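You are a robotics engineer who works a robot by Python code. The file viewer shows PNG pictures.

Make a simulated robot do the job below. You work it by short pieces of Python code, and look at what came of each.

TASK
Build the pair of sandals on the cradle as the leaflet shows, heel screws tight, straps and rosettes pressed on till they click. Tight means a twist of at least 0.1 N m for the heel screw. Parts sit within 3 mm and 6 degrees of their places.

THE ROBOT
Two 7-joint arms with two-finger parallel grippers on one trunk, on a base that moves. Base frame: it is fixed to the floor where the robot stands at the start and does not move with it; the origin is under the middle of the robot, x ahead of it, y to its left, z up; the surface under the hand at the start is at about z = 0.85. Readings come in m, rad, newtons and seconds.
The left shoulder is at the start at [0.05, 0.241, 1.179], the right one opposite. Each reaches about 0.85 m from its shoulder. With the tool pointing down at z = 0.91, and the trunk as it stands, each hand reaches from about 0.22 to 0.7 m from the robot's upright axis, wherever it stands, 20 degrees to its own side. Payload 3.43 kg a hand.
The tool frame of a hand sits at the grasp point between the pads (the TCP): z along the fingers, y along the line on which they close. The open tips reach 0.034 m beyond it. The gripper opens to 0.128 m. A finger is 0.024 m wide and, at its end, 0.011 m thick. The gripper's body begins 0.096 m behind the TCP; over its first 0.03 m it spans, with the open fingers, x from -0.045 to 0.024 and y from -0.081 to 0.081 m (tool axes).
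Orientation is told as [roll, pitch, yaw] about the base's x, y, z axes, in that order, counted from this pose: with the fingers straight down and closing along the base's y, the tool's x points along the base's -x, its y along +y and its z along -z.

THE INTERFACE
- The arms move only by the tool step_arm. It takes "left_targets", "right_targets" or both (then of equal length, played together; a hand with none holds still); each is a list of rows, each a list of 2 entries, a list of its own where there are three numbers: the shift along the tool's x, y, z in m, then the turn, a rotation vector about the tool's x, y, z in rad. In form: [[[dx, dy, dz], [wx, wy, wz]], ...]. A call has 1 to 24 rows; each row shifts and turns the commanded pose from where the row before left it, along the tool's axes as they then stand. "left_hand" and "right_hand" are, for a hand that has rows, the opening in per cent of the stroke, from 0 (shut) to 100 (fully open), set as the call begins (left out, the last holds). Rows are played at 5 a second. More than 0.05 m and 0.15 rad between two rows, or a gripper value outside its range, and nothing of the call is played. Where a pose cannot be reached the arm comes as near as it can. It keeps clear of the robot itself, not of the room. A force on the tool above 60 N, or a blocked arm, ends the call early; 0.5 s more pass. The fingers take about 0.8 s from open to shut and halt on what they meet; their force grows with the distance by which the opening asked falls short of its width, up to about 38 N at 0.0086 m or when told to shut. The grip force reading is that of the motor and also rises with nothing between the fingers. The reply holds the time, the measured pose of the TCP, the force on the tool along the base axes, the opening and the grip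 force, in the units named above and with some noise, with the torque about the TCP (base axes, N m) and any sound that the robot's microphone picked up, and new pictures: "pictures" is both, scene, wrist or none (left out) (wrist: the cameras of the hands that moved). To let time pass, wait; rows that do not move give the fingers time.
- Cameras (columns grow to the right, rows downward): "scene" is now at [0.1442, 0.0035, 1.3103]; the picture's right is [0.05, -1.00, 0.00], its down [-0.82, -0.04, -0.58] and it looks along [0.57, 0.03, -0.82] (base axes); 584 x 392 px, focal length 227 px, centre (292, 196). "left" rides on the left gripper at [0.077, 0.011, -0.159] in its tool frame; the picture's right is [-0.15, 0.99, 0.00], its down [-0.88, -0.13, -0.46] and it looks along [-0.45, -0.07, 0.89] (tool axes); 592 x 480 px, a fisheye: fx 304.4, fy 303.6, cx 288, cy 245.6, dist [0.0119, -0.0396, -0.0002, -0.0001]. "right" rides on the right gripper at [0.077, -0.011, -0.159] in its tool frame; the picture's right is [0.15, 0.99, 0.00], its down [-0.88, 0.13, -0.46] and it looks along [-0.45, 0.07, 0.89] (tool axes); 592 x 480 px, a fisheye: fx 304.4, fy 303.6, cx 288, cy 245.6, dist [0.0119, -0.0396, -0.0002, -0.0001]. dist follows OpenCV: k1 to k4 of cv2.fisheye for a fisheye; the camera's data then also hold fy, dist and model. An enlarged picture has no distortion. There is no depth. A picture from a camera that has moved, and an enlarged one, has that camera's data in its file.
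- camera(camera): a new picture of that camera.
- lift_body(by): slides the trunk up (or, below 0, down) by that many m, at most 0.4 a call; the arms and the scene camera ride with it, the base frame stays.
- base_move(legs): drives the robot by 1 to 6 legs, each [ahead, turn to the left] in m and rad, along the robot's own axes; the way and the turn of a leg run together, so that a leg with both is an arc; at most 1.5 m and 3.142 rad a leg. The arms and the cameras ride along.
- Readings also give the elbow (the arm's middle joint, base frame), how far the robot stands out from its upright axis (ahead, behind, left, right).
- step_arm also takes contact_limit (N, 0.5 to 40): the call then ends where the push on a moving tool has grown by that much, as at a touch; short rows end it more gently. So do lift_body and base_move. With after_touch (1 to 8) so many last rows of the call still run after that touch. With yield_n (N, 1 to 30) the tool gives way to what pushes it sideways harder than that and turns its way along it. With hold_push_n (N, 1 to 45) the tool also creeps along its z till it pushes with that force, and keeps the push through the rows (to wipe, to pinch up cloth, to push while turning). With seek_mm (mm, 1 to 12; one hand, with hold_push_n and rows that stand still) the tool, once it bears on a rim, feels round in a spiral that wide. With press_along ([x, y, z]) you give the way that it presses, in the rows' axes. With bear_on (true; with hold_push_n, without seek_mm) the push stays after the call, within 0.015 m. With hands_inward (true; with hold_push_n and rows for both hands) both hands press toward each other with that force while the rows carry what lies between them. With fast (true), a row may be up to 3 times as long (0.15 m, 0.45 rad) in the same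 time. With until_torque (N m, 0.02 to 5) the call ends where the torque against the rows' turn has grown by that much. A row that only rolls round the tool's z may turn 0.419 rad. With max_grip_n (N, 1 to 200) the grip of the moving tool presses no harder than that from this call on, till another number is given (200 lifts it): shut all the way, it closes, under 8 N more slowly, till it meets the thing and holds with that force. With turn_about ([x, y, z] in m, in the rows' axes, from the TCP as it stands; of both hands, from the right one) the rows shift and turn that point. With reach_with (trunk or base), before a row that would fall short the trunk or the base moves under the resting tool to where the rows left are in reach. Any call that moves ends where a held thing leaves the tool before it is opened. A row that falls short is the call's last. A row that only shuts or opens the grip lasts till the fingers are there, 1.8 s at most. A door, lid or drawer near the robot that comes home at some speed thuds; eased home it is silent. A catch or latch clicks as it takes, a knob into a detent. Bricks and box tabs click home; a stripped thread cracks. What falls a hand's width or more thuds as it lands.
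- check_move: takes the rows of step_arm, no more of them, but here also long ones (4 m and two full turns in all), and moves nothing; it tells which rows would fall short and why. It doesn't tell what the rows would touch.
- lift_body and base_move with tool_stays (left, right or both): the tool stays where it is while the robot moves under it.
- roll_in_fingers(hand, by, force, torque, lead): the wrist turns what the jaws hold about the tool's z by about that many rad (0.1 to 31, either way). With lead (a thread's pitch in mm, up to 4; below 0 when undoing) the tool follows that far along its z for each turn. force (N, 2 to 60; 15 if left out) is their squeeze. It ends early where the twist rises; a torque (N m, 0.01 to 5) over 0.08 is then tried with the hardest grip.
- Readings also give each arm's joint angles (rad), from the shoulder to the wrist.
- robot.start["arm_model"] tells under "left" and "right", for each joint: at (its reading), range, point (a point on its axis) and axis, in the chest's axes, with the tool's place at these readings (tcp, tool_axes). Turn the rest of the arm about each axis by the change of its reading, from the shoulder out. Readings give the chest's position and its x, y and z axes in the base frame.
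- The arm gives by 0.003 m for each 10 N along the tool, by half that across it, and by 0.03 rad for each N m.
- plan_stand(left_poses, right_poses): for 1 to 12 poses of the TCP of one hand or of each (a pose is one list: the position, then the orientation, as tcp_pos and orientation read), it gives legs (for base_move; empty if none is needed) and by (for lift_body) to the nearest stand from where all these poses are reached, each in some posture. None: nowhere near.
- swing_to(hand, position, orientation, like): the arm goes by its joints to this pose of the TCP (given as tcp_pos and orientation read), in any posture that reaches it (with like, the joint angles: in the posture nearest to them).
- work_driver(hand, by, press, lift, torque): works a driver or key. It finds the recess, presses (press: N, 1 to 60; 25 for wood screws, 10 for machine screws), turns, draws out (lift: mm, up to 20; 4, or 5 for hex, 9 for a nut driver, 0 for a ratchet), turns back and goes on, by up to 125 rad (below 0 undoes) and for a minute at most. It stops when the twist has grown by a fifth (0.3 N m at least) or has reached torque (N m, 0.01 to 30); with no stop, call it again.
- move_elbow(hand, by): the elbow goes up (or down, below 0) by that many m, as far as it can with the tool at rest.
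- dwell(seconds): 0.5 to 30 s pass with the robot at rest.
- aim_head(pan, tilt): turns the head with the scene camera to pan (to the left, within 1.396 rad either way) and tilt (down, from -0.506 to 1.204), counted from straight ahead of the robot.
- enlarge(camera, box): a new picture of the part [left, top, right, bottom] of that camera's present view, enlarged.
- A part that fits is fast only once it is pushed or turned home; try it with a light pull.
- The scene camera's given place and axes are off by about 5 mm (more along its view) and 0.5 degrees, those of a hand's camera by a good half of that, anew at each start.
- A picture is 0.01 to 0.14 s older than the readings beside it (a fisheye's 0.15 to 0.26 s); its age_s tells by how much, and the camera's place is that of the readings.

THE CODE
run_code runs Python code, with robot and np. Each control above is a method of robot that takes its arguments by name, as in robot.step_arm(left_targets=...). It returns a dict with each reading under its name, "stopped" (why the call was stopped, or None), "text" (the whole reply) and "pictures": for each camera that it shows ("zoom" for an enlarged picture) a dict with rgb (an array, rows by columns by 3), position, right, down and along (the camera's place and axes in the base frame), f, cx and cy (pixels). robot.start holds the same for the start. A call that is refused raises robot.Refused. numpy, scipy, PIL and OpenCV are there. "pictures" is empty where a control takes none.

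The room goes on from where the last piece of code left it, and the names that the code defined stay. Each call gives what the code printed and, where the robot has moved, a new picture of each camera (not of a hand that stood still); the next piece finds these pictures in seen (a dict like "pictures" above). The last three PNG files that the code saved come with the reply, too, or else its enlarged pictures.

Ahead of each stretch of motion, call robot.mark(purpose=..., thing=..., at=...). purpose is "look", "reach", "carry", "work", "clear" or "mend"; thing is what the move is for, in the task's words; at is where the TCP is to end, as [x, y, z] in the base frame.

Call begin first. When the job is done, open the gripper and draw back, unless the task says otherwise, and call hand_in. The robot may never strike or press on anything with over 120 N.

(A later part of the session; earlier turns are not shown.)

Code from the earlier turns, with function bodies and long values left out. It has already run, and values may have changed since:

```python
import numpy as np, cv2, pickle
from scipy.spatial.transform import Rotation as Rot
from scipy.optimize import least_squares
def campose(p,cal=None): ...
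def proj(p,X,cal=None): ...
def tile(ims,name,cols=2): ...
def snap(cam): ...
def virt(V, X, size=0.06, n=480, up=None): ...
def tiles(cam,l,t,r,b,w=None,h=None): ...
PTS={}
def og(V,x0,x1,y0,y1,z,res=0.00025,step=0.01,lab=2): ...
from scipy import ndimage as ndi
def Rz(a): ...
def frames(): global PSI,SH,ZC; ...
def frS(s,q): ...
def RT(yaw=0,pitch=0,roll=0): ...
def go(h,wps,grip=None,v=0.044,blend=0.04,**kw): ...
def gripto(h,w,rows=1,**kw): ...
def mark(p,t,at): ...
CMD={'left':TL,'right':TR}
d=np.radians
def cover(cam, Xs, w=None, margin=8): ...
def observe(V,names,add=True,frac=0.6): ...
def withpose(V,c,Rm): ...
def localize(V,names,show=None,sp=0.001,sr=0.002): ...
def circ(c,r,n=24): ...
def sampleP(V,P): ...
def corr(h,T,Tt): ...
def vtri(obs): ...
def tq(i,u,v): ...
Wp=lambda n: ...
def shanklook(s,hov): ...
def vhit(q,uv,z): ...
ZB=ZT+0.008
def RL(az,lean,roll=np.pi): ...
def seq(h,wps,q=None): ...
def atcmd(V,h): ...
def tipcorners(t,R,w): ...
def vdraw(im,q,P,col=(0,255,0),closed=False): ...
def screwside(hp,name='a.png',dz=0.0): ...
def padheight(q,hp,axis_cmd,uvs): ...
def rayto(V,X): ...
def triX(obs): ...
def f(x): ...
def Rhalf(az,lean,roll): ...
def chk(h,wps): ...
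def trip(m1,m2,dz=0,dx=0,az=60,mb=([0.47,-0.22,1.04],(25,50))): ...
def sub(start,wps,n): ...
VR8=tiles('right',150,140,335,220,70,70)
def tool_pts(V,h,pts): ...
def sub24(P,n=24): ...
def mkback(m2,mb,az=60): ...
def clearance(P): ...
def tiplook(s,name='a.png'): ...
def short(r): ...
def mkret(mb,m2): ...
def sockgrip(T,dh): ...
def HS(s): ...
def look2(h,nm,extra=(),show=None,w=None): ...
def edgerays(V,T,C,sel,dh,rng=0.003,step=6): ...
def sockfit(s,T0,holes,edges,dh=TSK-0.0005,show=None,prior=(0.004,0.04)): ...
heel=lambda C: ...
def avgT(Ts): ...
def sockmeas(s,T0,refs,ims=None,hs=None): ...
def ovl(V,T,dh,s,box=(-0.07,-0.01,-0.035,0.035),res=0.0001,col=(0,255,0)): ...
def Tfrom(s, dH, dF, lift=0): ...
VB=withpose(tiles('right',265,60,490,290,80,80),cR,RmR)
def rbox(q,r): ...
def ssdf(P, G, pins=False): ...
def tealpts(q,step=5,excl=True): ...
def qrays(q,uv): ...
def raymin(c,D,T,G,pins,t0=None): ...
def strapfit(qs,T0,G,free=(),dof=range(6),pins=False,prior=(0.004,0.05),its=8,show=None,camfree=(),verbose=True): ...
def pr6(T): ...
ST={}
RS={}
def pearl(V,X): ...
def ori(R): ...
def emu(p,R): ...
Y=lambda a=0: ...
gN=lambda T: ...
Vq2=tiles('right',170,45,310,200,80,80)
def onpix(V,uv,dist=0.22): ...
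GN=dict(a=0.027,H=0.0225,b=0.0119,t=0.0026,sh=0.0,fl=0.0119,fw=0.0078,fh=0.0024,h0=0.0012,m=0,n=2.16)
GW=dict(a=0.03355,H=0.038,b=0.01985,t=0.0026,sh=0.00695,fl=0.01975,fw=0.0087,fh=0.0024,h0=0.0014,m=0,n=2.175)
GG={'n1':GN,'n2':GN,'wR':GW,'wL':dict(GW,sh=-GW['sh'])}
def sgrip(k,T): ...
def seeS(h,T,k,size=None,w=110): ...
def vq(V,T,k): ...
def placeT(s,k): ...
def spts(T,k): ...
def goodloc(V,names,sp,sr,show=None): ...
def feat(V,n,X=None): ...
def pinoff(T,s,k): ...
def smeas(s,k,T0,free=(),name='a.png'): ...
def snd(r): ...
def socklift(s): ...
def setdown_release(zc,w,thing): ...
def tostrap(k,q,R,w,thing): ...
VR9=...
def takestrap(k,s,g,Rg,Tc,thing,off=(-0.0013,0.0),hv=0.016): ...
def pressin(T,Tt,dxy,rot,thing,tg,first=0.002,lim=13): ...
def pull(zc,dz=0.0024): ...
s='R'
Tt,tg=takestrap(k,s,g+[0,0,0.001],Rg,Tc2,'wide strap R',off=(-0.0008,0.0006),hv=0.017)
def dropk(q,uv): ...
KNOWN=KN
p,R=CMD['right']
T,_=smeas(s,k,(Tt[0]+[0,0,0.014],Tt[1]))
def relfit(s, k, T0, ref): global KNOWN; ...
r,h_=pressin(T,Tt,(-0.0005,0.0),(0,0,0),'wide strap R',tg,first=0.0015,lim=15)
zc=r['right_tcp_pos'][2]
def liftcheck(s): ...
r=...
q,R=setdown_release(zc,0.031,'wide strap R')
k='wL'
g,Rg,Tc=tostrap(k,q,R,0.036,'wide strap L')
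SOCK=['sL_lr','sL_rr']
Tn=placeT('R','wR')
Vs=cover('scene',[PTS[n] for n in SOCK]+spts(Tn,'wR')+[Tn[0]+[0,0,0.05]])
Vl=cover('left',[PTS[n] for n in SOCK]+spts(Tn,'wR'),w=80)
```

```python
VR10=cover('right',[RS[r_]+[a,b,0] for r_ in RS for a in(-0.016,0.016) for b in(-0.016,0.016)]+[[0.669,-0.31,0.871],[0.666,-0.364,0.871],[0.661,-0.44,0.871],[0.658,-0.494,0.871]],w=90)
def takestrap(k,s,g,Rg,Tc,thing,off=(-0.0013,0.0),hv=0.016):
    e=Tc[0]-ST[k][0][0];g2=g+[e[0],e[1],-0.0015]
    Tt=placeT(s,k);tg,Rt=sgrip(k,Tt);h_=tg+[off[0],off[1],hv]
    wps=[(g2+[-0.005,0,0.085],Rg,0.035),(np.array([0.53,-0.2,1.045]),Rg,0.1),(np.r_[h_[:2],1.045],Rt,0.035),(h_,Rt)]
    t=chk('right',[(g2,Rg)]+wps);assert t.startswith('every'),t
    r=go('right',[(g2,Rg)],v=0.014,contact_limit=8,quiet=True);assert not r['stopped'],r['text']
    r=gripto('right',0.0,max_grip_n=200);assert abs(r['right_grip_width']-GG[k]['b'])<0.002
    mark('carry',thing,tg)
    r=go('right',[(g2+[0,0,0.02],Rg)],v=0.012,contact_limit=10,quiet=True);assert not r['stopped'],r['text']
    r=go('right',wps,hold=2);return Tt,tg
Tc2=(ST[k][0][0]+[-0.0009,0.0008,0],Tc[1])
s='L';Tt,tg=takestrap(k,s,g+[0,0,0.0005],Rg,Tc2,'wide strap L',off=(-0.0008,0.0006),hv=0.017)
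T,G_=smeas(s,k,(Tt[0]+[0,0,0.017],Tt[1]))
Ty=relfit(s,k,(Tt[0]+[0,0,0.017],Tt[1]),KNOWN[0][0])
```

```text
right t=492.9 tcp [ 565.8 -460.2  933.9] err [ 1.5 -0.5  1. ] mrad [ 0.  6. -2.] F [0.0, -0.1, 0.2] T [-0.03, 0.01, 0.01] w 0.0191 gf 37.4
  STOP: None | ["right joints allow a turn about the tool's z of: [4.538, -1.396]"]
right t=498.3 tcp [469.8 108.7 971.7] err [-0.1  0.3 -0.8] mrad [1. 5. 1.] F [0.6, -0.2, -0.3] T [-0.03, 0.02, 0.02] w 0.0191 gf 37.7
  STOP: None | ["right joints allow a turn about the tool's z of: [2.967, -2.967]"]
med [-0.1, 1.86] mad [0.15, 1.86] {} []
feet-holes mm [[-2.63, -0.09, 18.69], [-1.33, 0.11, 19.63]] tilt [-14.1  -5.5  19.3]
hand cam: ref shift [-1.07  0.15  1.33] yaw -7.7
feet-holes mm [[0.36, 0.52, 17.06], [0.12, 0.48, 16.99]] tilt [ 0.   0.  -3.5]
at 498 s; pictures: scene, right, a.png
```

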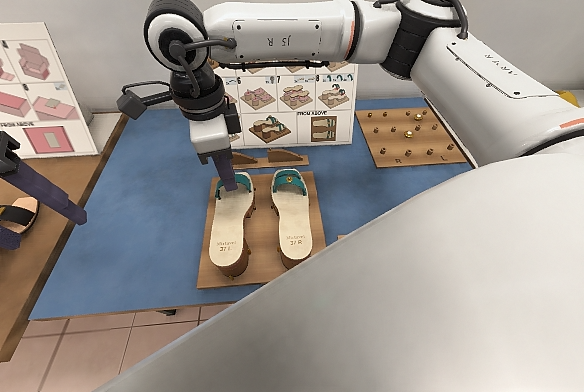

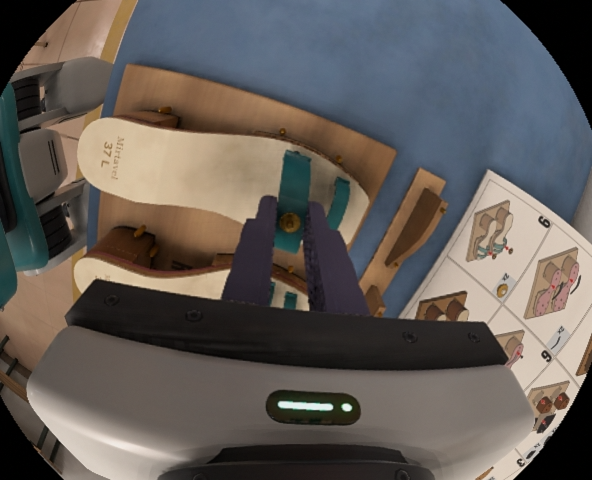

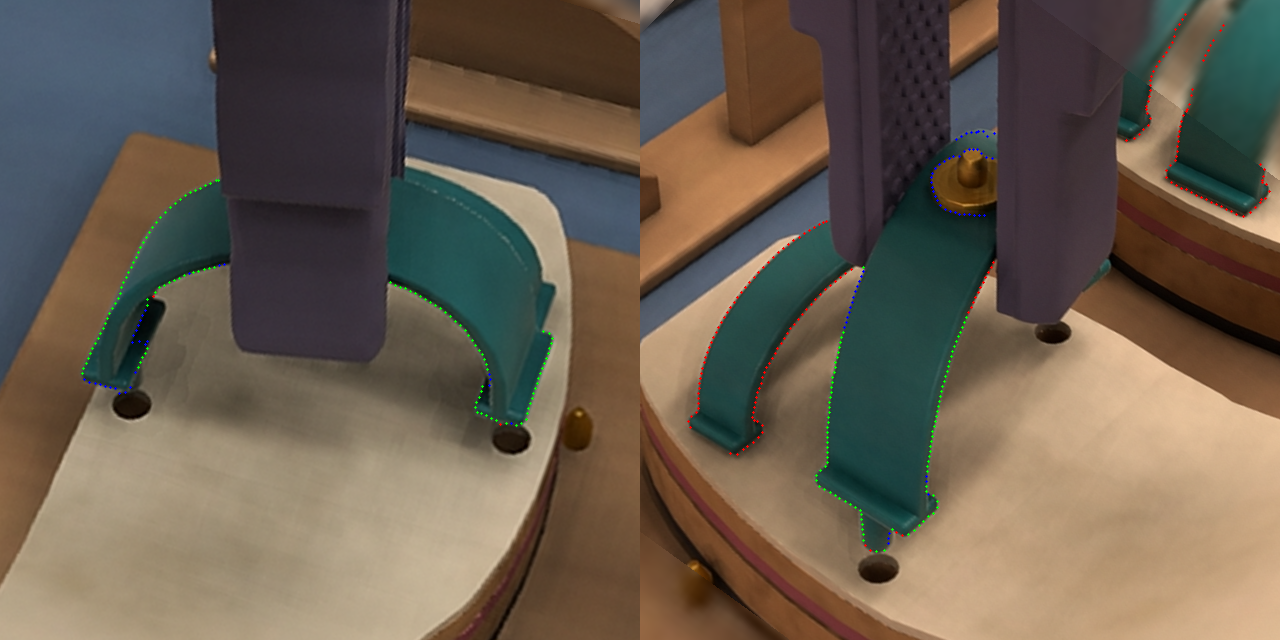

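```python
KNOWN.append(((placeT('R','wR')[0]+[0,0,0.0005],placeT('R','wR')[1]),GW))
T0=(Tt[0]+[0,0,0.017],Tt[1]);ims=[]
Vs=localize(cover('scene',spts(T0,k)+[PTS[n] for n in SOCK]),SOCK,ims,0.0003,0.0005)
Vl=localize(cover('left',spts(T0,k)+[PTS[n] for n in SOCK],w=80),SOCK,ims,0.001,0.002);tile(ims,'b.png',4);ims=[]
qs=[virt(V_,T0[0]+[0,0,0.008],0.1,640,up=[0,0,1]) for V_ in(Vs,Vl)]
T,G_=strapfit(qs,T0,GG[k],pins=True,show=ims,its=12,prior=(0.004,0.005));pinoff(T,s,k);tile(ims,'a.png')
```

```text
cam corr [-1.34 -1.43 -0.08 -0.34  0.37 -0.07] res {'sL_lr': 0.45, 'sL_rr': 0.45}
cam corr [-0.27  3.37  0.77 -0.6  -0.3  -1.37] res {'sL_lr': 0.11, 'sL_rr': 1.08}
med [0.05, 0.23] mad [0.23, 1.27] {} []
feet-holes mm [[-0.06, -0.66, 14.79], [0.71, -0.55, 14.95]] tilt [-2.1 -8.6 11.2]
at 498 s; pictures: b.png, a.png
```

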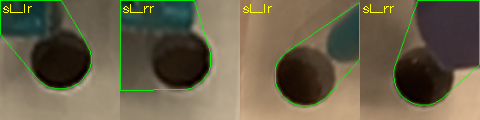

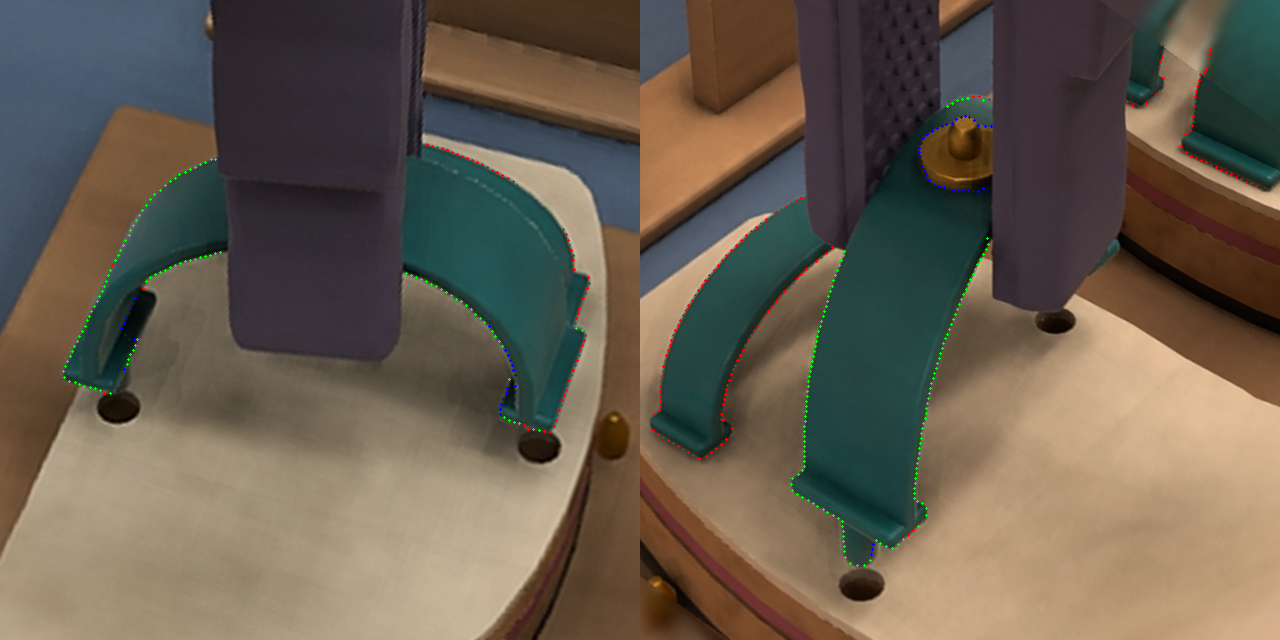

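```python
def snapto(V,ref,G=GN,size=0.075):
    global KNOWN
    KN=KNOWN;KNOWN=[]
    try: Tx,_=strapfit([virt(V,ref[0]+[0,0,G['H']*0.35],size,500)],ref,G,dof=(0,1,2),prior=(0.0004,0.01),verbose=False,its=10)
    finally: KNOWN=KN
    c,Rm=campose(V[0]);print('cam shift',np.round(-(Tx[0]-ref[0])*1000,2));return withpose(V,c-(Tx[0]-ref[0]),Rm)
Vs=cover('scene',spts(T0,k));c,Rm=campose(Vs[0]);Vs=withpose(Vs,c-[0.00012,0,0],Rm)
Vl=snapto(cover('left',spts(T0,k)+spts(KNOWN[0][0],'n1'),w=80),KNOWN[0][0]);ims=[]
qs=[virt(V_,T0[0]+[0,0,0.008],0.1,640,up=[0,0,1]) for V_ in(Vs,Vl)]
T,G_=strapfit(qs,T0,GG[k],pins=True,show=ims,its=12,prior=(0.004,0.005));pinoff(T,s,k)
for q_,im in zip(qs,ims):
    for n in SOCK: vdraw(im,q_,circ(PTS[n],0.0035),(255,255,0),True)
tile(ims,'a.png')
```

```text
cam shift [ 2.04  0.46 -0.02]
med [-0.04, -0.07] mad [0.15, 0.12] {} []
feet-holes mm [[-0.14, 0.24, 17.64], [-0.13, 0.23, 17.55]] tilt [ 0.9 -3.5  0. ]
at 498 s; pictures: a.png
```

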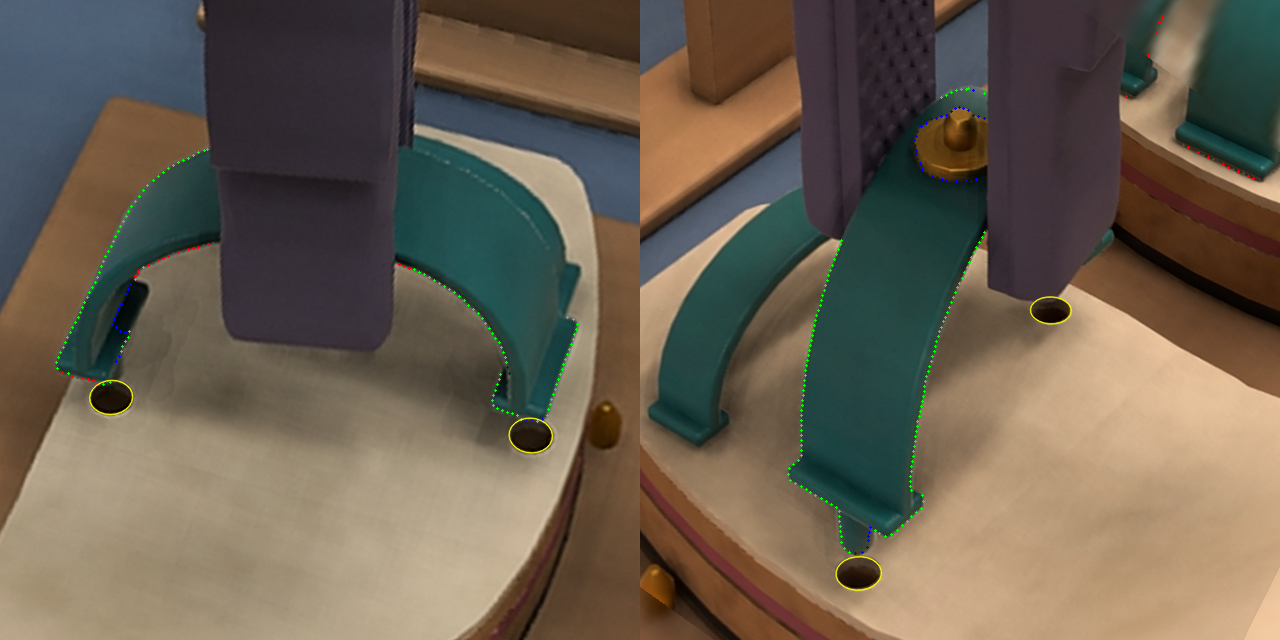

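```python
r,h_=pressin(T,Tt,(-0.0003,0.0002),(0,0,0),'wide strap L',tg,first=0.003,lim=15)
zc=r['right_tcp_pos'][2]
if snd(r) and h_<0.0012: r=pull(zc)
Vb=liftcheck(s)
```

```text
right t=501.1 tcp [469.8 106.5 954.6] err [ 0.2 -2.1  7.7] mrad [1. 7. 1.] F [0.6, -0.1, 1.8] T [-0.02, 0.05, 0.01] w 0.0191 gf 38.0
  STOP: stopped in row 10 (right hand): the force on the tool changed by as much as was asked; the commanded pose now lies on the row's line, as far along as the tool got | ["right joints allow a turn about the tool's z of: [2.967, -2.967]", 'heard: snap', "stopped in row 10 (right hand): the force on the tool changed by as much as was asked; the commanded pose now lies on the row's line, as far along as the tool got"]
height est 0.49 ['heard: snap'] [0.6, -0.1, 1.8]
right t=502.1 tcp [469.7 106.9 957.2] err [ 0.1 -1.7  0.2] mrad [ 0. -2.  1.] F [-0.7, -0.3, -2.7] T [0.02, -0.07, 0.0] w 0.0191 gf 38.3
  STOP: None | ["right joints allow a turn about the tool's z of: [2.967, -2.967]"]
[] [-0.11, -0.07, -2.08]
at 502 s; pictures: scene, right, b.png
```

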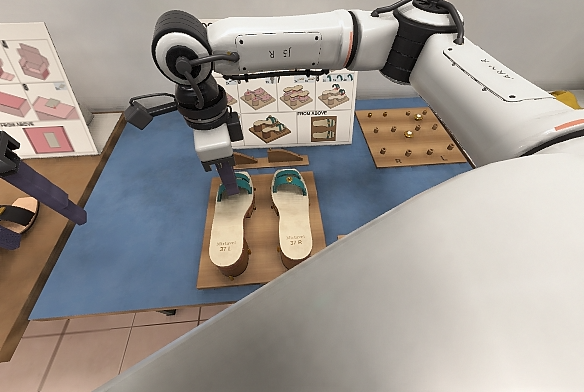

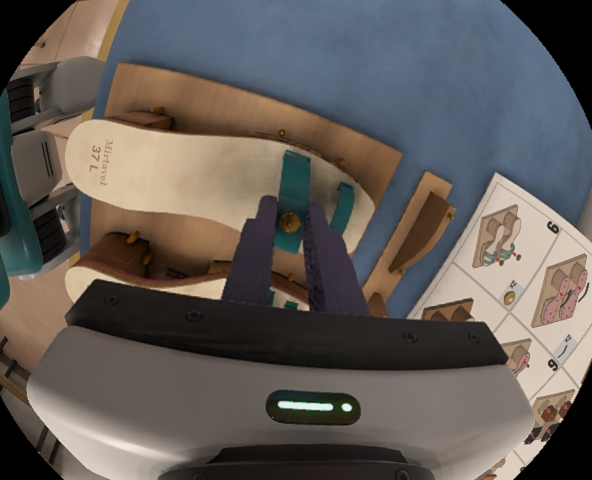

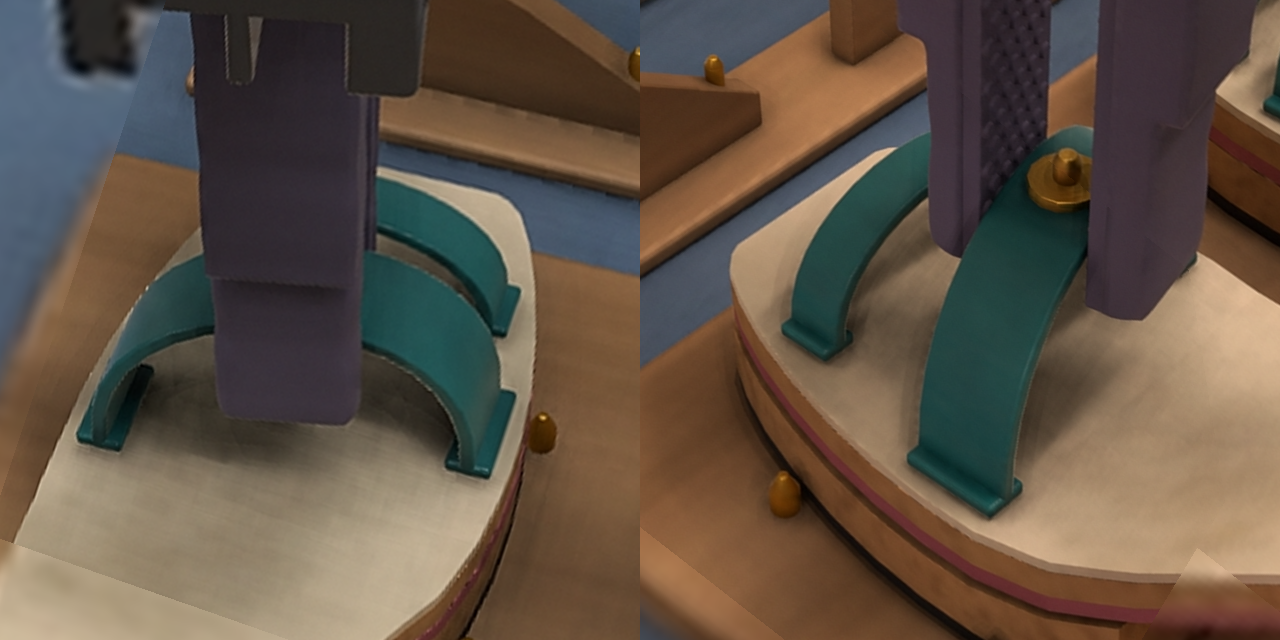

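```python
ims=[]
for V_ in (VB,VR9,VR10):
    for r_ in('r1','r2'):
        X=RS[r_];ims.append(og(V_,X[0]-0.02,X[0]+0.02,X[1]-0.02,X[1]+0.02,ZB+0.008,0.0000833,0.005,1))
tile([ims[0],ims[2],ims[4],ims[1],ims[3],ims[5]],'a.png',3)
q8=virt(VR8,np.r_[RS['r1'][:2],ZB+0.007]+[0,0.003,0],0.04,700,up=[0,0,1]);im=q8['rgb'].copy()
for hh,rr in((0,0.0075),(0.005,0.0135),(0.008,0.0135),(0.013,0.005)): vdraw(im,q8,circ(np.r_[RS['r1'][:2]+[0.001,0.0034],ZB+hh],rr,48),(0,255,0),True)
tile([im,virt(Vq2,onpix(Vq2,(283,158)),0.03,600,up=[0.5,0,0.85]),virt(Vq2,onpix(Vq2,(222,65)),0.03,600,up=[0.5,0,0.85])],'b.png',3)
```

```text
at 502 s; pictures: a.png
```

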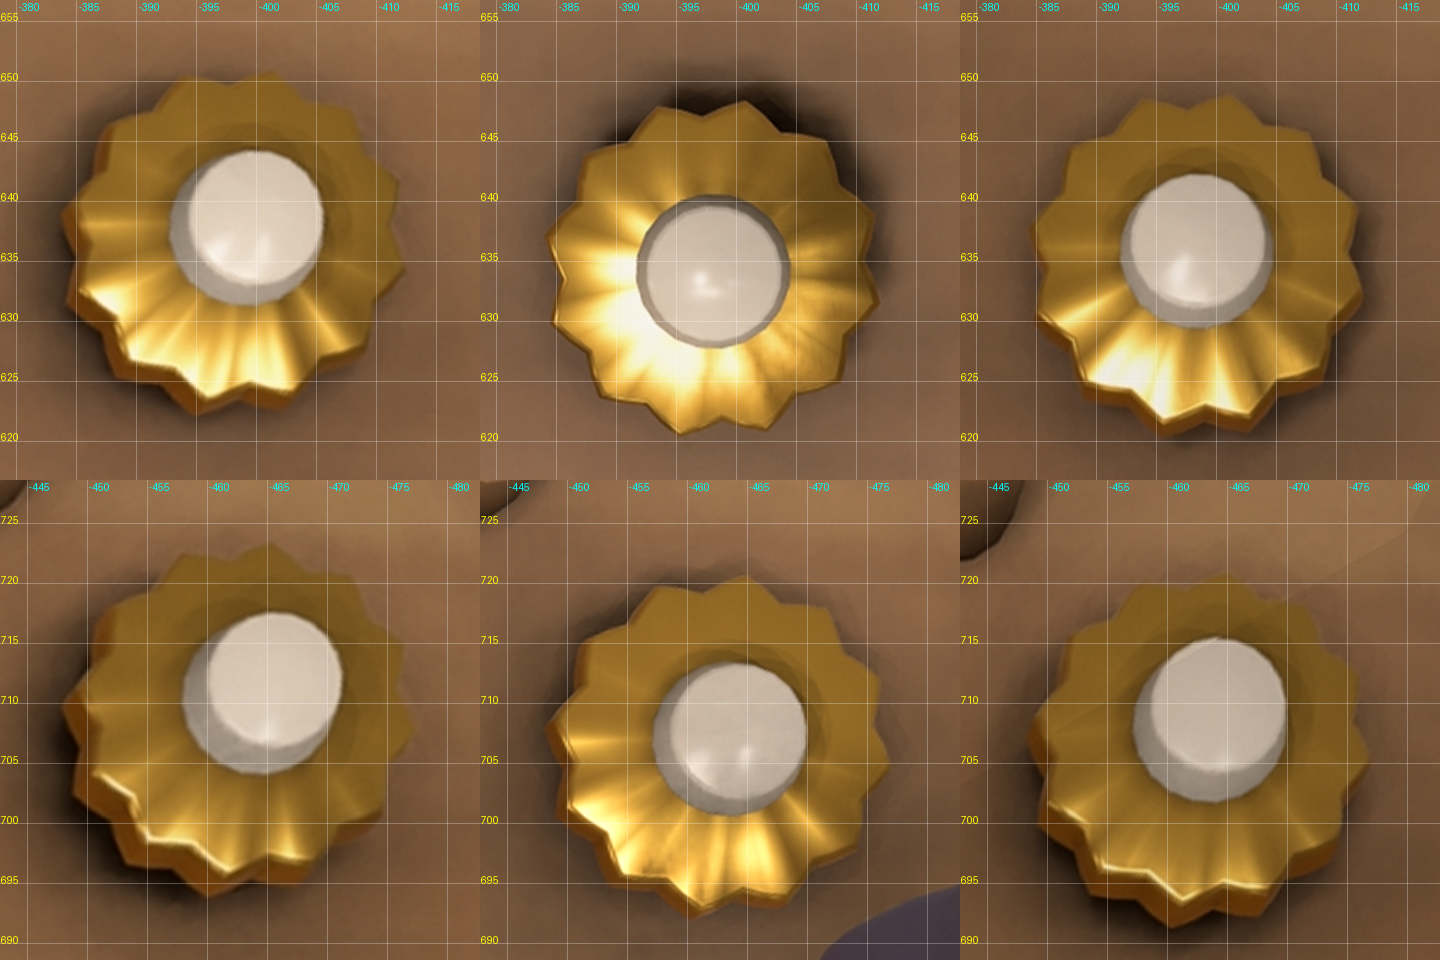

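```python
tile([im,virt(Vq2,onpix(Vq2,(283,158)),0.03,700,up=[0.5,0,0.85]),virt(Vq2,onpix(Vq2,(222,65)),0.03,700,up=[0.5,0,0.85])],'b.png',2)
pr=snap('right');print(proj(pr,[[0.685,-0.16,0.89]]))
Vq3=tiles('scene',305,110,342,145,40,36)
tile([virt(Vq3,onpix(Vq3,(324,128),0.72),0.1,800,up=[0.5,0,0.85])],'a.png')
```

```text
[[378.9453 412.7211]]
at 502 s; pictures: b.png, a.png
```

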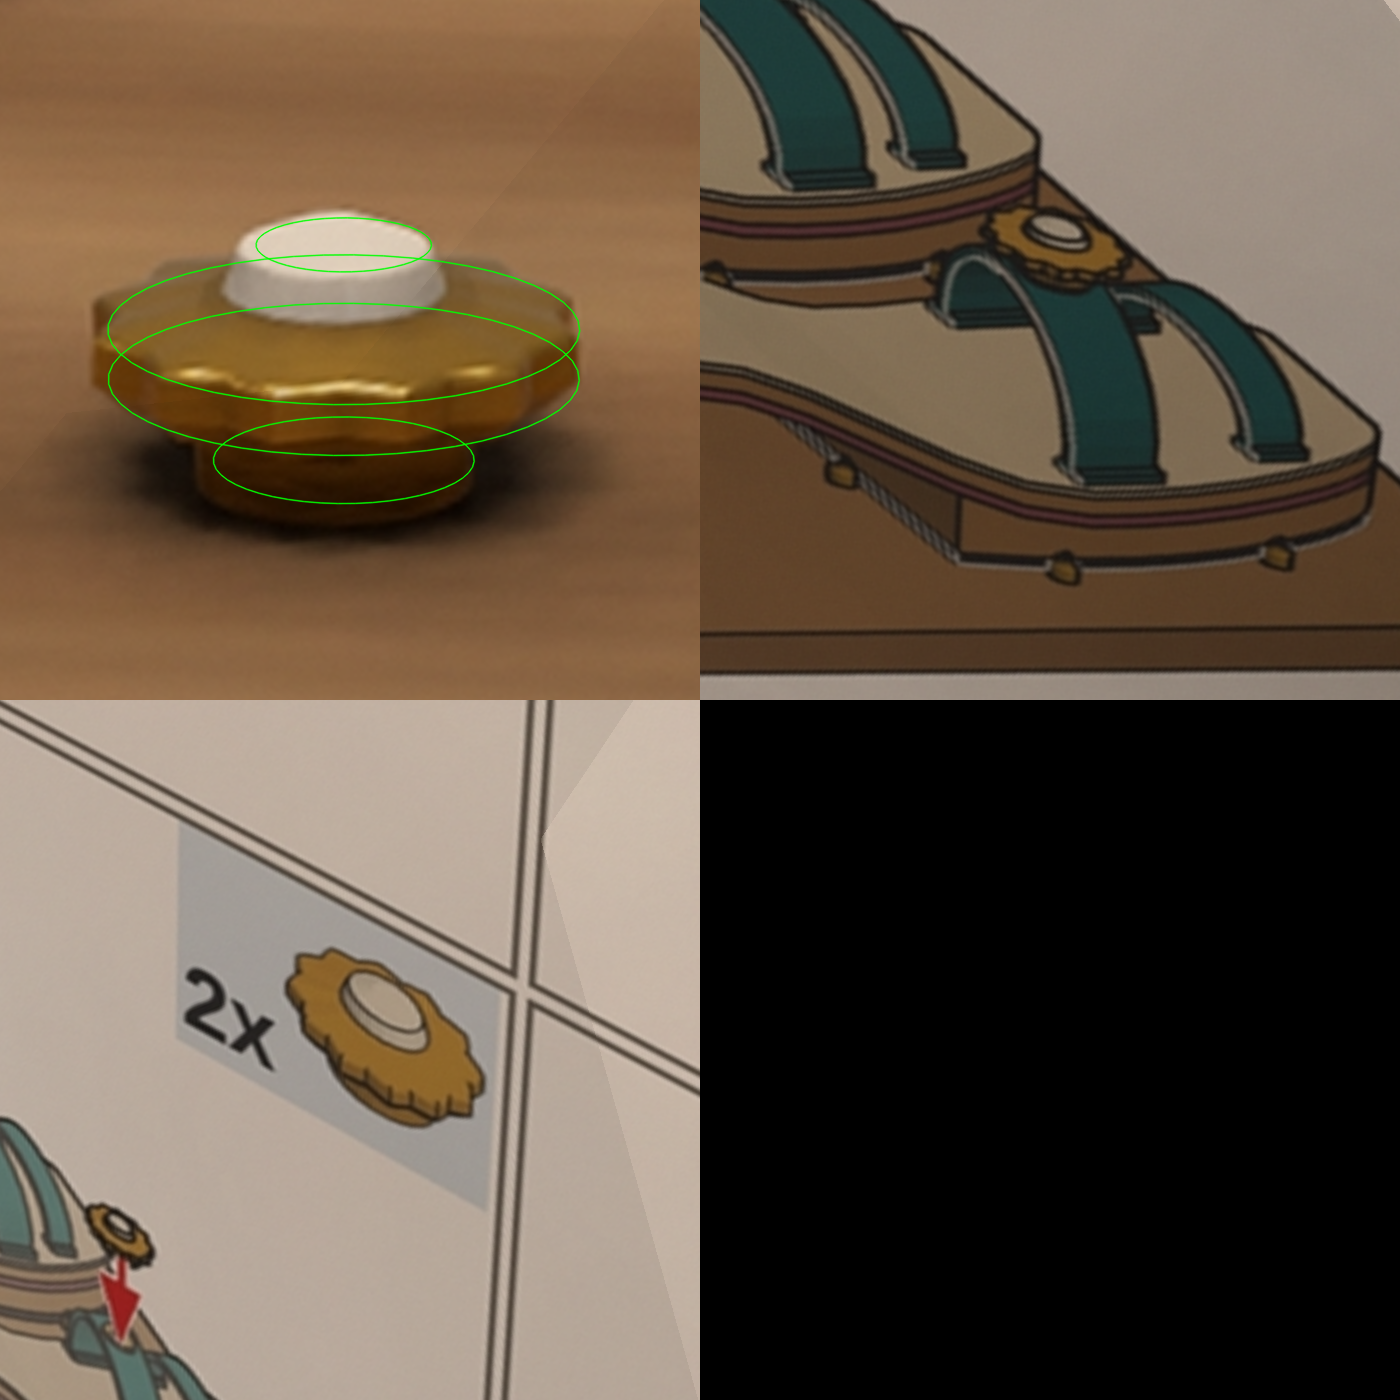

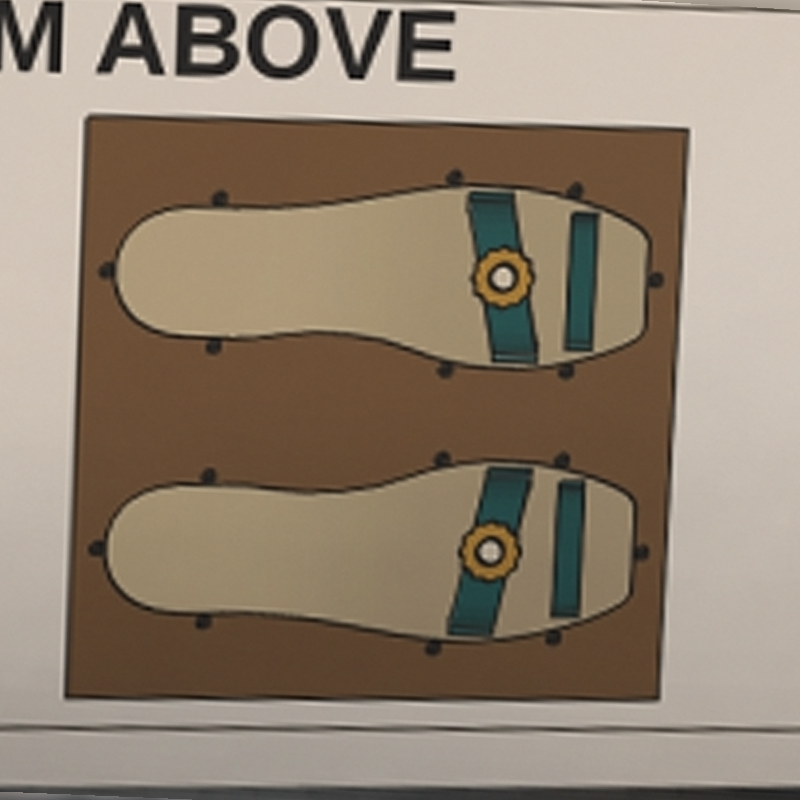

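```python
def rosfit(V,X,z,show=None,rng=(0.0108,0.0165),sel=None):
    # rim outline in a plane: centre and tooth phase
    c=np.array(X[:2],float);an=np.radians(np.arange(0,360,2.0));rr=np.arange(rng[0],rng[1],0.00005)
    for it in range(3):
        P=np.stack([c[0]+rr[None]*np.cos(an)[:,None],c[1]+rr[None]*np.sin(an)[:,None],np.full((len(an),len(rr)),z)],-1)
        I=sampleP(V,P).astype(np.float32);yl=ndi.gaussian_filter1d((I[...,1]-I[...,2])/(I[...,0]+20),2,axis=1)
        e=rr[np.argmin(np.gradient(yl,axis=1),1)];Q=c+np.c_[e*np.cos(an),e*np.sin(an)]
        def f(x):
            D=Q-x[:2];a=np.arctan2(D[:,1],D[:,0]);ph=np.abs((a-x[2]+np.pi/12)%(np.pi/6)-np.pi/12)/(np.pi/12)
            return (np.hypot(*D.T)-(x[3]-0.0014*ph))/0.00015
        best=min((least_squares(f,np.r_[c,p0,0.014],loss='cauchy',x_scale=[1e-3,1e-3,.1,1e-3]) for p0 in(-0.17,0,0.17)),key=lambda s_:s_.cost);c=best.x[:2]
    return best.x
for V_,nm in((VB,'VB'),(VR9,'9'),(VR10,'10')):
    for r_ in('r1','r2'):
        x=rosfit(V_,RS[r_],ZB+0.008);print(nm,r_,np.round(x[:2]*1000,2),round(np.degrees(x[2]),1),round(x[3]*1000,2))
Vs=cover('scene',[RS['r1'],RS['r2'],[0.735,-0.44,0.87],[0.73,-0.485,0.87]])
tile([og(VB,0.68,0.75,-0.50,-0.425,ZB+0.011,0.000125,0.005),og(Vs,0.68,0.75,-0.50,-0.425,ZB+0.011,0.000125,0.005),og(VR9,0.68,0.75,-0.50,-0.425,ZB+0.011,0.000125,0.005)],'a.png',3)
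qa=virt(Vq3,onpix(Vq3,(324,128),0.72),0.1,800,up=[0.5,0,0.85]);gI=qa['rgb'].astype(np.float32).mean(2)
for cc in((503,277.5),(490,551)):
    an=np.radians(np.arange(0,360,2.0));rr=np.arange(22,36,0.25)
    S=ndi.map_coordinates(gI,[cc[1]-rr[None]*np.sin(an)[:,None],cc[0]+rr[None]*np.cos(an)[:,None]],order=1);e=rr[S.argmin(1)]
    z_=(e*np.exp(12j*an)).mean();print('leaflet tips at',round(np.degrees(np.angle(z_))/12,1),abs(z_))
```

```text
VB r1 [ 636.92 -398.27] -11.4 14.18
VB r2 [ 708.62 -462.43] 22.5 14.99
9 r1 [ 634.33 -397.92] -11.4 14.08
9 r2 [ 706.37 -462.45] 22.3 14.44
10 r1 [ 634.89 -398.21] 18.4 14.11
10 r2 [ 706.85 -462.88] -7.7 14.11
leaflet tips at -1.6 0.45738902080112626
leaflet tips at -1.2 0.39129642126247544
at 502 s; pictures: a.png
```

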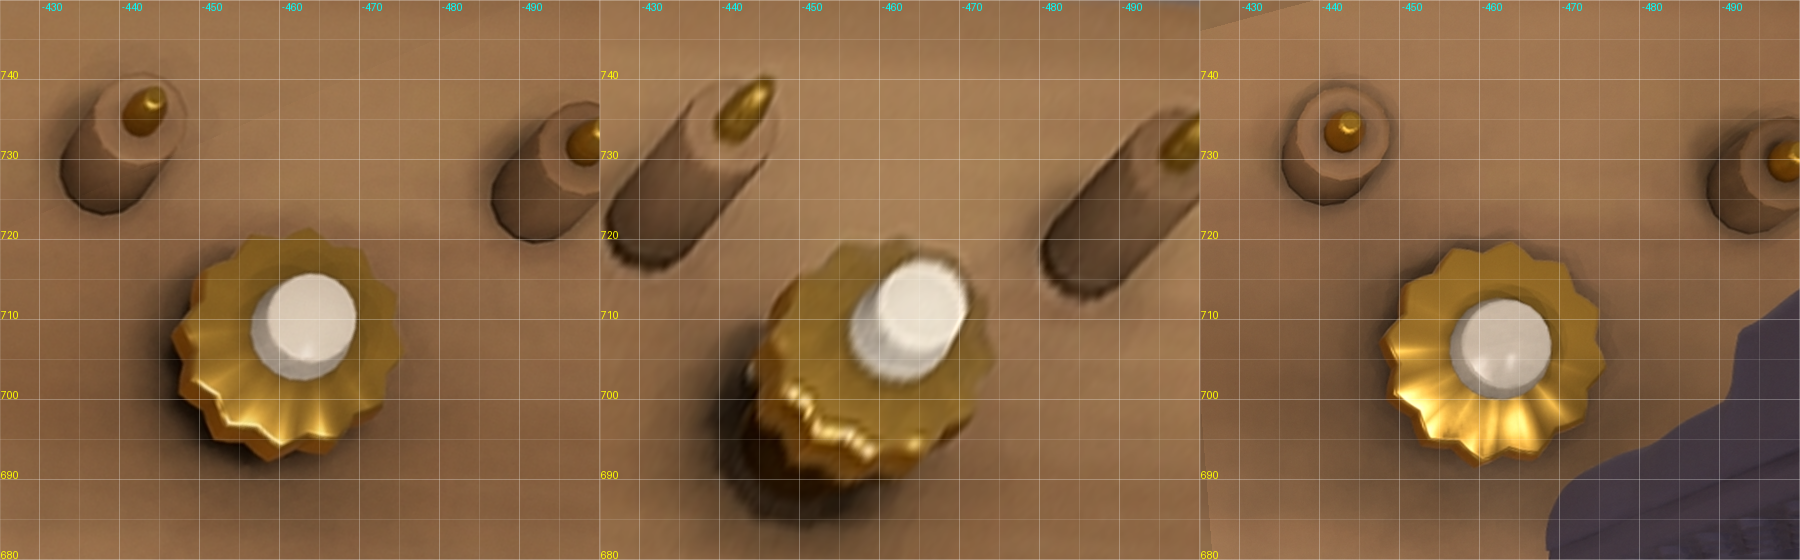

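```python
RC={'r1':(np.array([0.6368,-0.3983,ZB]),d(-11.5)+d(15)),'r2':(np.array([0.7086,-0.4625,ZB]),d(-7.6)-d(15))}
def rgrip(X,phi): return X+[0,0,0.002+0.034],RT(phi-np.pi/2)
def torosette(r_,q,R):
    g,Rg=rgrip(*RC[r_]);mark('reach','rosette',g)
    wps=[(np.r_[q[:2],1.035],R,0.035),(np.array([0.55,-0.22,1.03]),Rg,0.1),(g+[0,0,0.065],Rg,0.035),(g+[0,0,0.02],Rg)]
    t=chk('right',wps+[(g,Rg)]);assert t.startswith('every'),t
    r=go('right',wps,grip=0.039,hold=2);X=RC[r_][0]
    Vr=cover('right',[X+[a,b,0.008] for a in(-0.016,0.016) for b in(-0.016,0.016)]+[X+[0,0,0.03]],w=110);Vc=atcmd(Vr,'right')
    x=rosfit(Vc,X,ZB+0.008-0.002);print('in cmd frame',np.round((x[:2]-X[:2])*1000,2),round(np.degrees(x[2]),1),round(x[3]*1000,2))
    tile([og(Vc,X[0]-0.04,X[0]+0.04,X[1]-0.04,X[1]+0.04,ZB+0.006,0.000125,0.005),virt(cover('scene',[X,X+[0,0,0.03]]),X+[0,0,0.015],0.08,640,up=[0,0,1])],'a.png')
    return g,Rg,x
q,R=setdown_release(zc,0.031,'wide strap L')
g,Rg,x=torosette('r1',q,R)
```

```text
right t=507.2 tcp [ 636.7 -399.1  914.6] err [-0.1 -0.8  1.1] mrad [-3. -1. -0.] F [0.1, 0.6, 0.6] T [-0.04, 0.01, -0.01] w 0.0387 gf 0.1
  STOP: None | ["right joints allow a turn about the tool's z of: [4.363, -1.571]"]
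in cmd frame [-0.26  0.42] -11.3 14.53
at 507 s; pictures: scene, right, a.png
```

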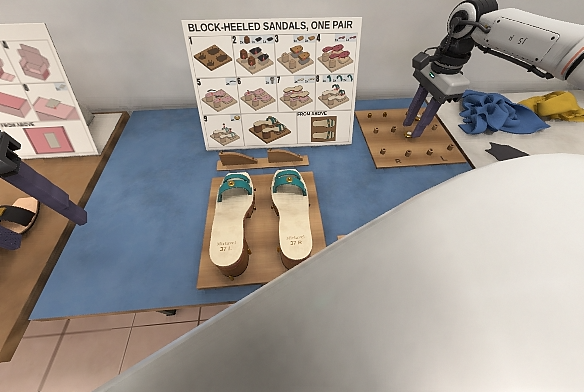

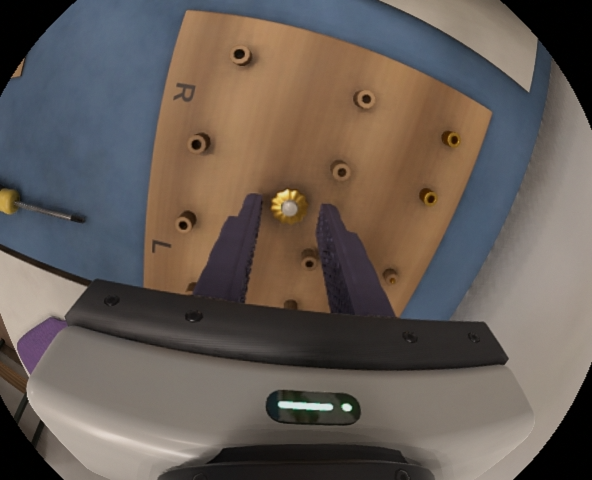

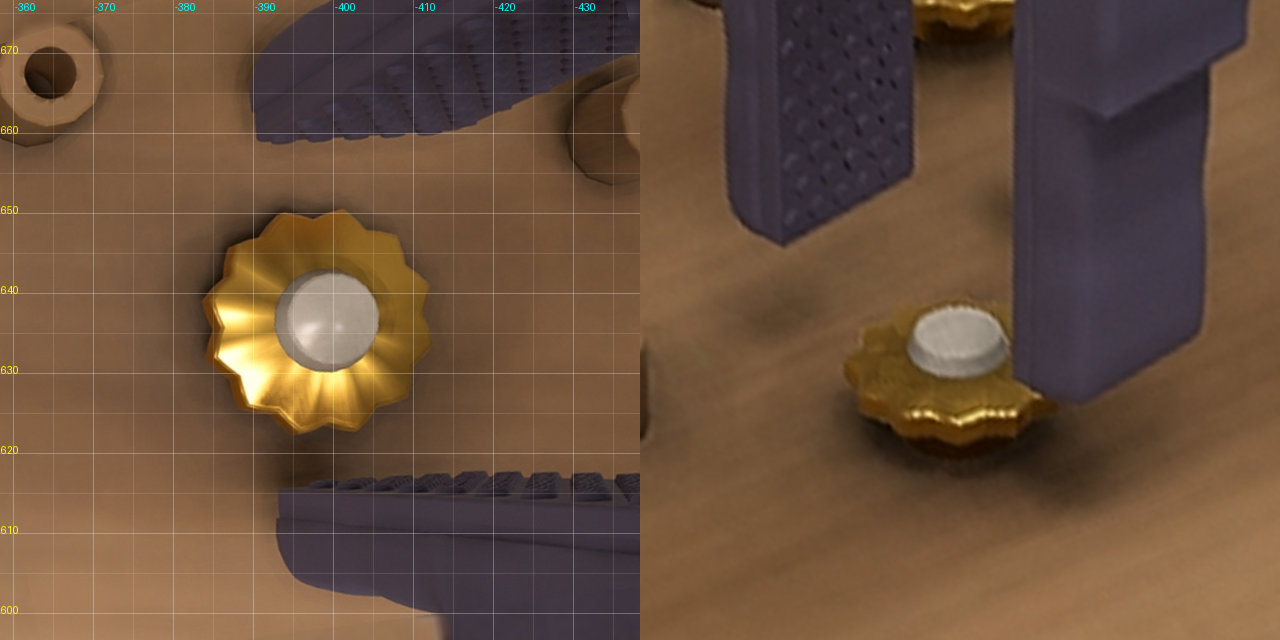

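```python
KNOWN=KNOWN[:2];WS={};ims=[]
allp=sum([spts(placeT(s_,'w'+s_),'w'+s_)+spts(placeT(s_,'n1'),'n1')+[placeT(s_,'w'+s_)[0]+[0,0,0.055]] for s_ in'LR'],[])
Vs=cover('scene',allp);c,Rm=campose(Vs[0]);Vs=withpose(Vs,c-[0.00012,0,0],Rm);Vl0=cover('left',allp,w=80)
for i,s_ in enumerate('LR'):
    k_='w'+s_;Tn=placeT(s_,k_);Tn=(Tn[0]+[0,0,0.0005],Tn[1])
    Vl=snapto(Vl0,KNOWN[i][0])
    T,_=strapfit([virt(V_,Tn[0]+[0,0,0.015],0.1,600,up=[0,0,1]) for V_ in(Vs,Vl)],Tn,GG[k_],its=10,prior=(0.002,0.003));pinoff(T,s_,k_);WS[s_]=T
    for V_ in(Vs,Vl):
        q_=virt(V_,T[0]+[0,0,0.045],0.03,480,up=[0,0,1]);im=q_['rgb'].copy()
        for hh,rr in((0.0425,0.007),(0.0425,0.0025),(0.0485,0.0015)): vdraw(im,q_,circ(T[0]+T[1]@[0,0,hh],rr,36),(0,255,0),True)
        ims.append(im)
tile(ims,'a.png',4)
```

```text
cam shift [ 2.25 -0.16 -0.8 ]
med [0.02, -0.06] mad [0.1, 0.3] {} []
feet-holes mm [[0.04, -0.2, 0.62], [0.35, -0.16, 0.7]] tilt [-2.6  3.4  4.6]
cam shift [ 2.14 -0.04 -0.15]
med [0.07, -0.06] mad [0.14, 0.16] {} []
feet-holes mm [[0.4, -0.21, 0.21], [0.11, -0.14, 0.17]] tilt [-0.4  3.5 -4.3]
at 507 s; pictures: a.png
```

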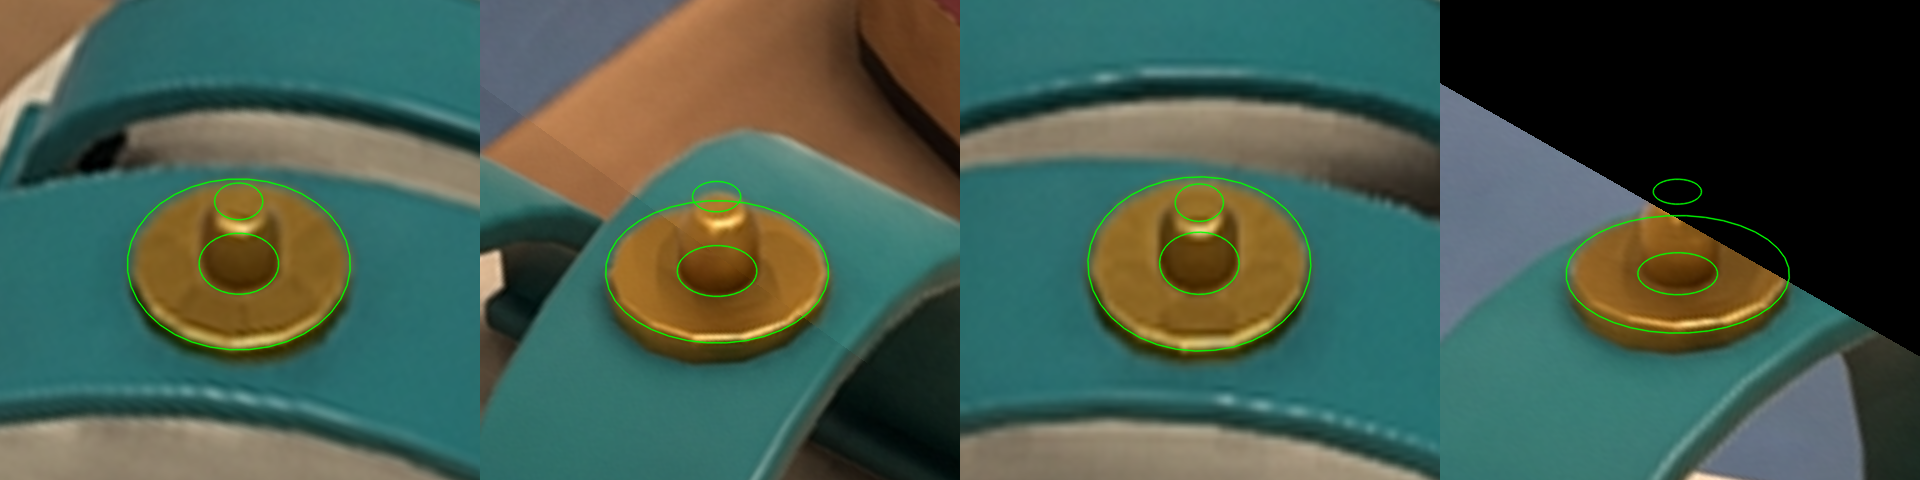

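```python
STUD={s_:WS[s_][0]+WS[s_][1]@[0,0,0.0423] for s_ in'LR'}
def takeros(r_,s,g,Rg,x,phi,off=(-0.0005,0.0008)):
    e=x[:2]-RC[r_][0][:2];g2=g+[e[0]-0.0005,e[1]*0.6,-0.0015]
    tg,Rt=rgrip(STUD[s],phi);h_=tg+[off[0],off[1],0.011]
    wps=[(g2+[0,0,0.06],Rg,0.04),(np.array([0.53,-0.2,1.03]),Rg,0.1),(np.r_[h_[:2],1.035],Rt,0.03),(h_,Rt)]
    t=chk('right',[(g2,Rg)]+wps);assert t.startswith('every'),t
    r=go('right',[(g2,Rg)],v=0.012,contact_limit=6,quiet=True);assert not r['stopped'],r['text']
    r=gripto('right',0.0,max_grip_n=200);assert abs(r['right_grip_width']-0.0265)<0.002
    mark('carry','rosette',tg)
    r=go('right',wps,hold=2);return tg
s='L';phi=PSI+d(15);tg=takeros('r1',s,g,Rg,x,phi)
def rosviews(s,X):
    pts=[X+[a,b,c_] for a in(-0.015,0.015) for b in(-0.015,0.015) for c_ in(-0.012,0.015)]+spts(KNOWN[0 if s=='L' else 1][0],'n1')
    Vs=cover('scene',pts);c,Rm=campose(Vs[0]);Vs=withpose(Vs,c-[0.00012,0,0],Rm)
    ref=KNOWN[0 if s=='L' else 1][0]
    Vl=snapto(cover('left',pts,w=80),ref);Vr=cover('right',pts+spts(WS[s],'w'+s),w=100)
    return Vs,Vl,Vr
X=STUD[s]+[0,0,0.011];Vs,Vl,Vr=rosviews(s,X)
tile([virt(Vs,X,0.06,660,up=[0,0,1]),virt(Vl,X,0.06,660,up=[0,0,1]),virt(Vr,X,0.11,660)],'a.png',3)
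```

```text
right t=509.3 tcp [ 636.3 -398.9  892.3] err [ 0.3 -0.9  0.3] mrad [-3. -2. -0.] F [0.0, 0.5, -0.8] T [0.0, 0.0, -0.01] w 0.0248 gf 37.9
  STOP: None | ["right joints allow a turn about the tool's z of: [4.363, -1.571]"]
right t=513.2 tcp [469.9 107.9 983.2] err [-0.6 -0.7  0.7] mrad [2. 0. 5.] F [0.3, 0.0, -0.2] T [0.03, 0.0, 0.01] w 0.0248 gf 37.6
  STOP: None | ["right joints allow a turn about the tool's z of: [3.142, -2.793]"]
cam shift [ 2.01  0.08 -0.67]
at 513 s; pictures: scene, right, a.png
```

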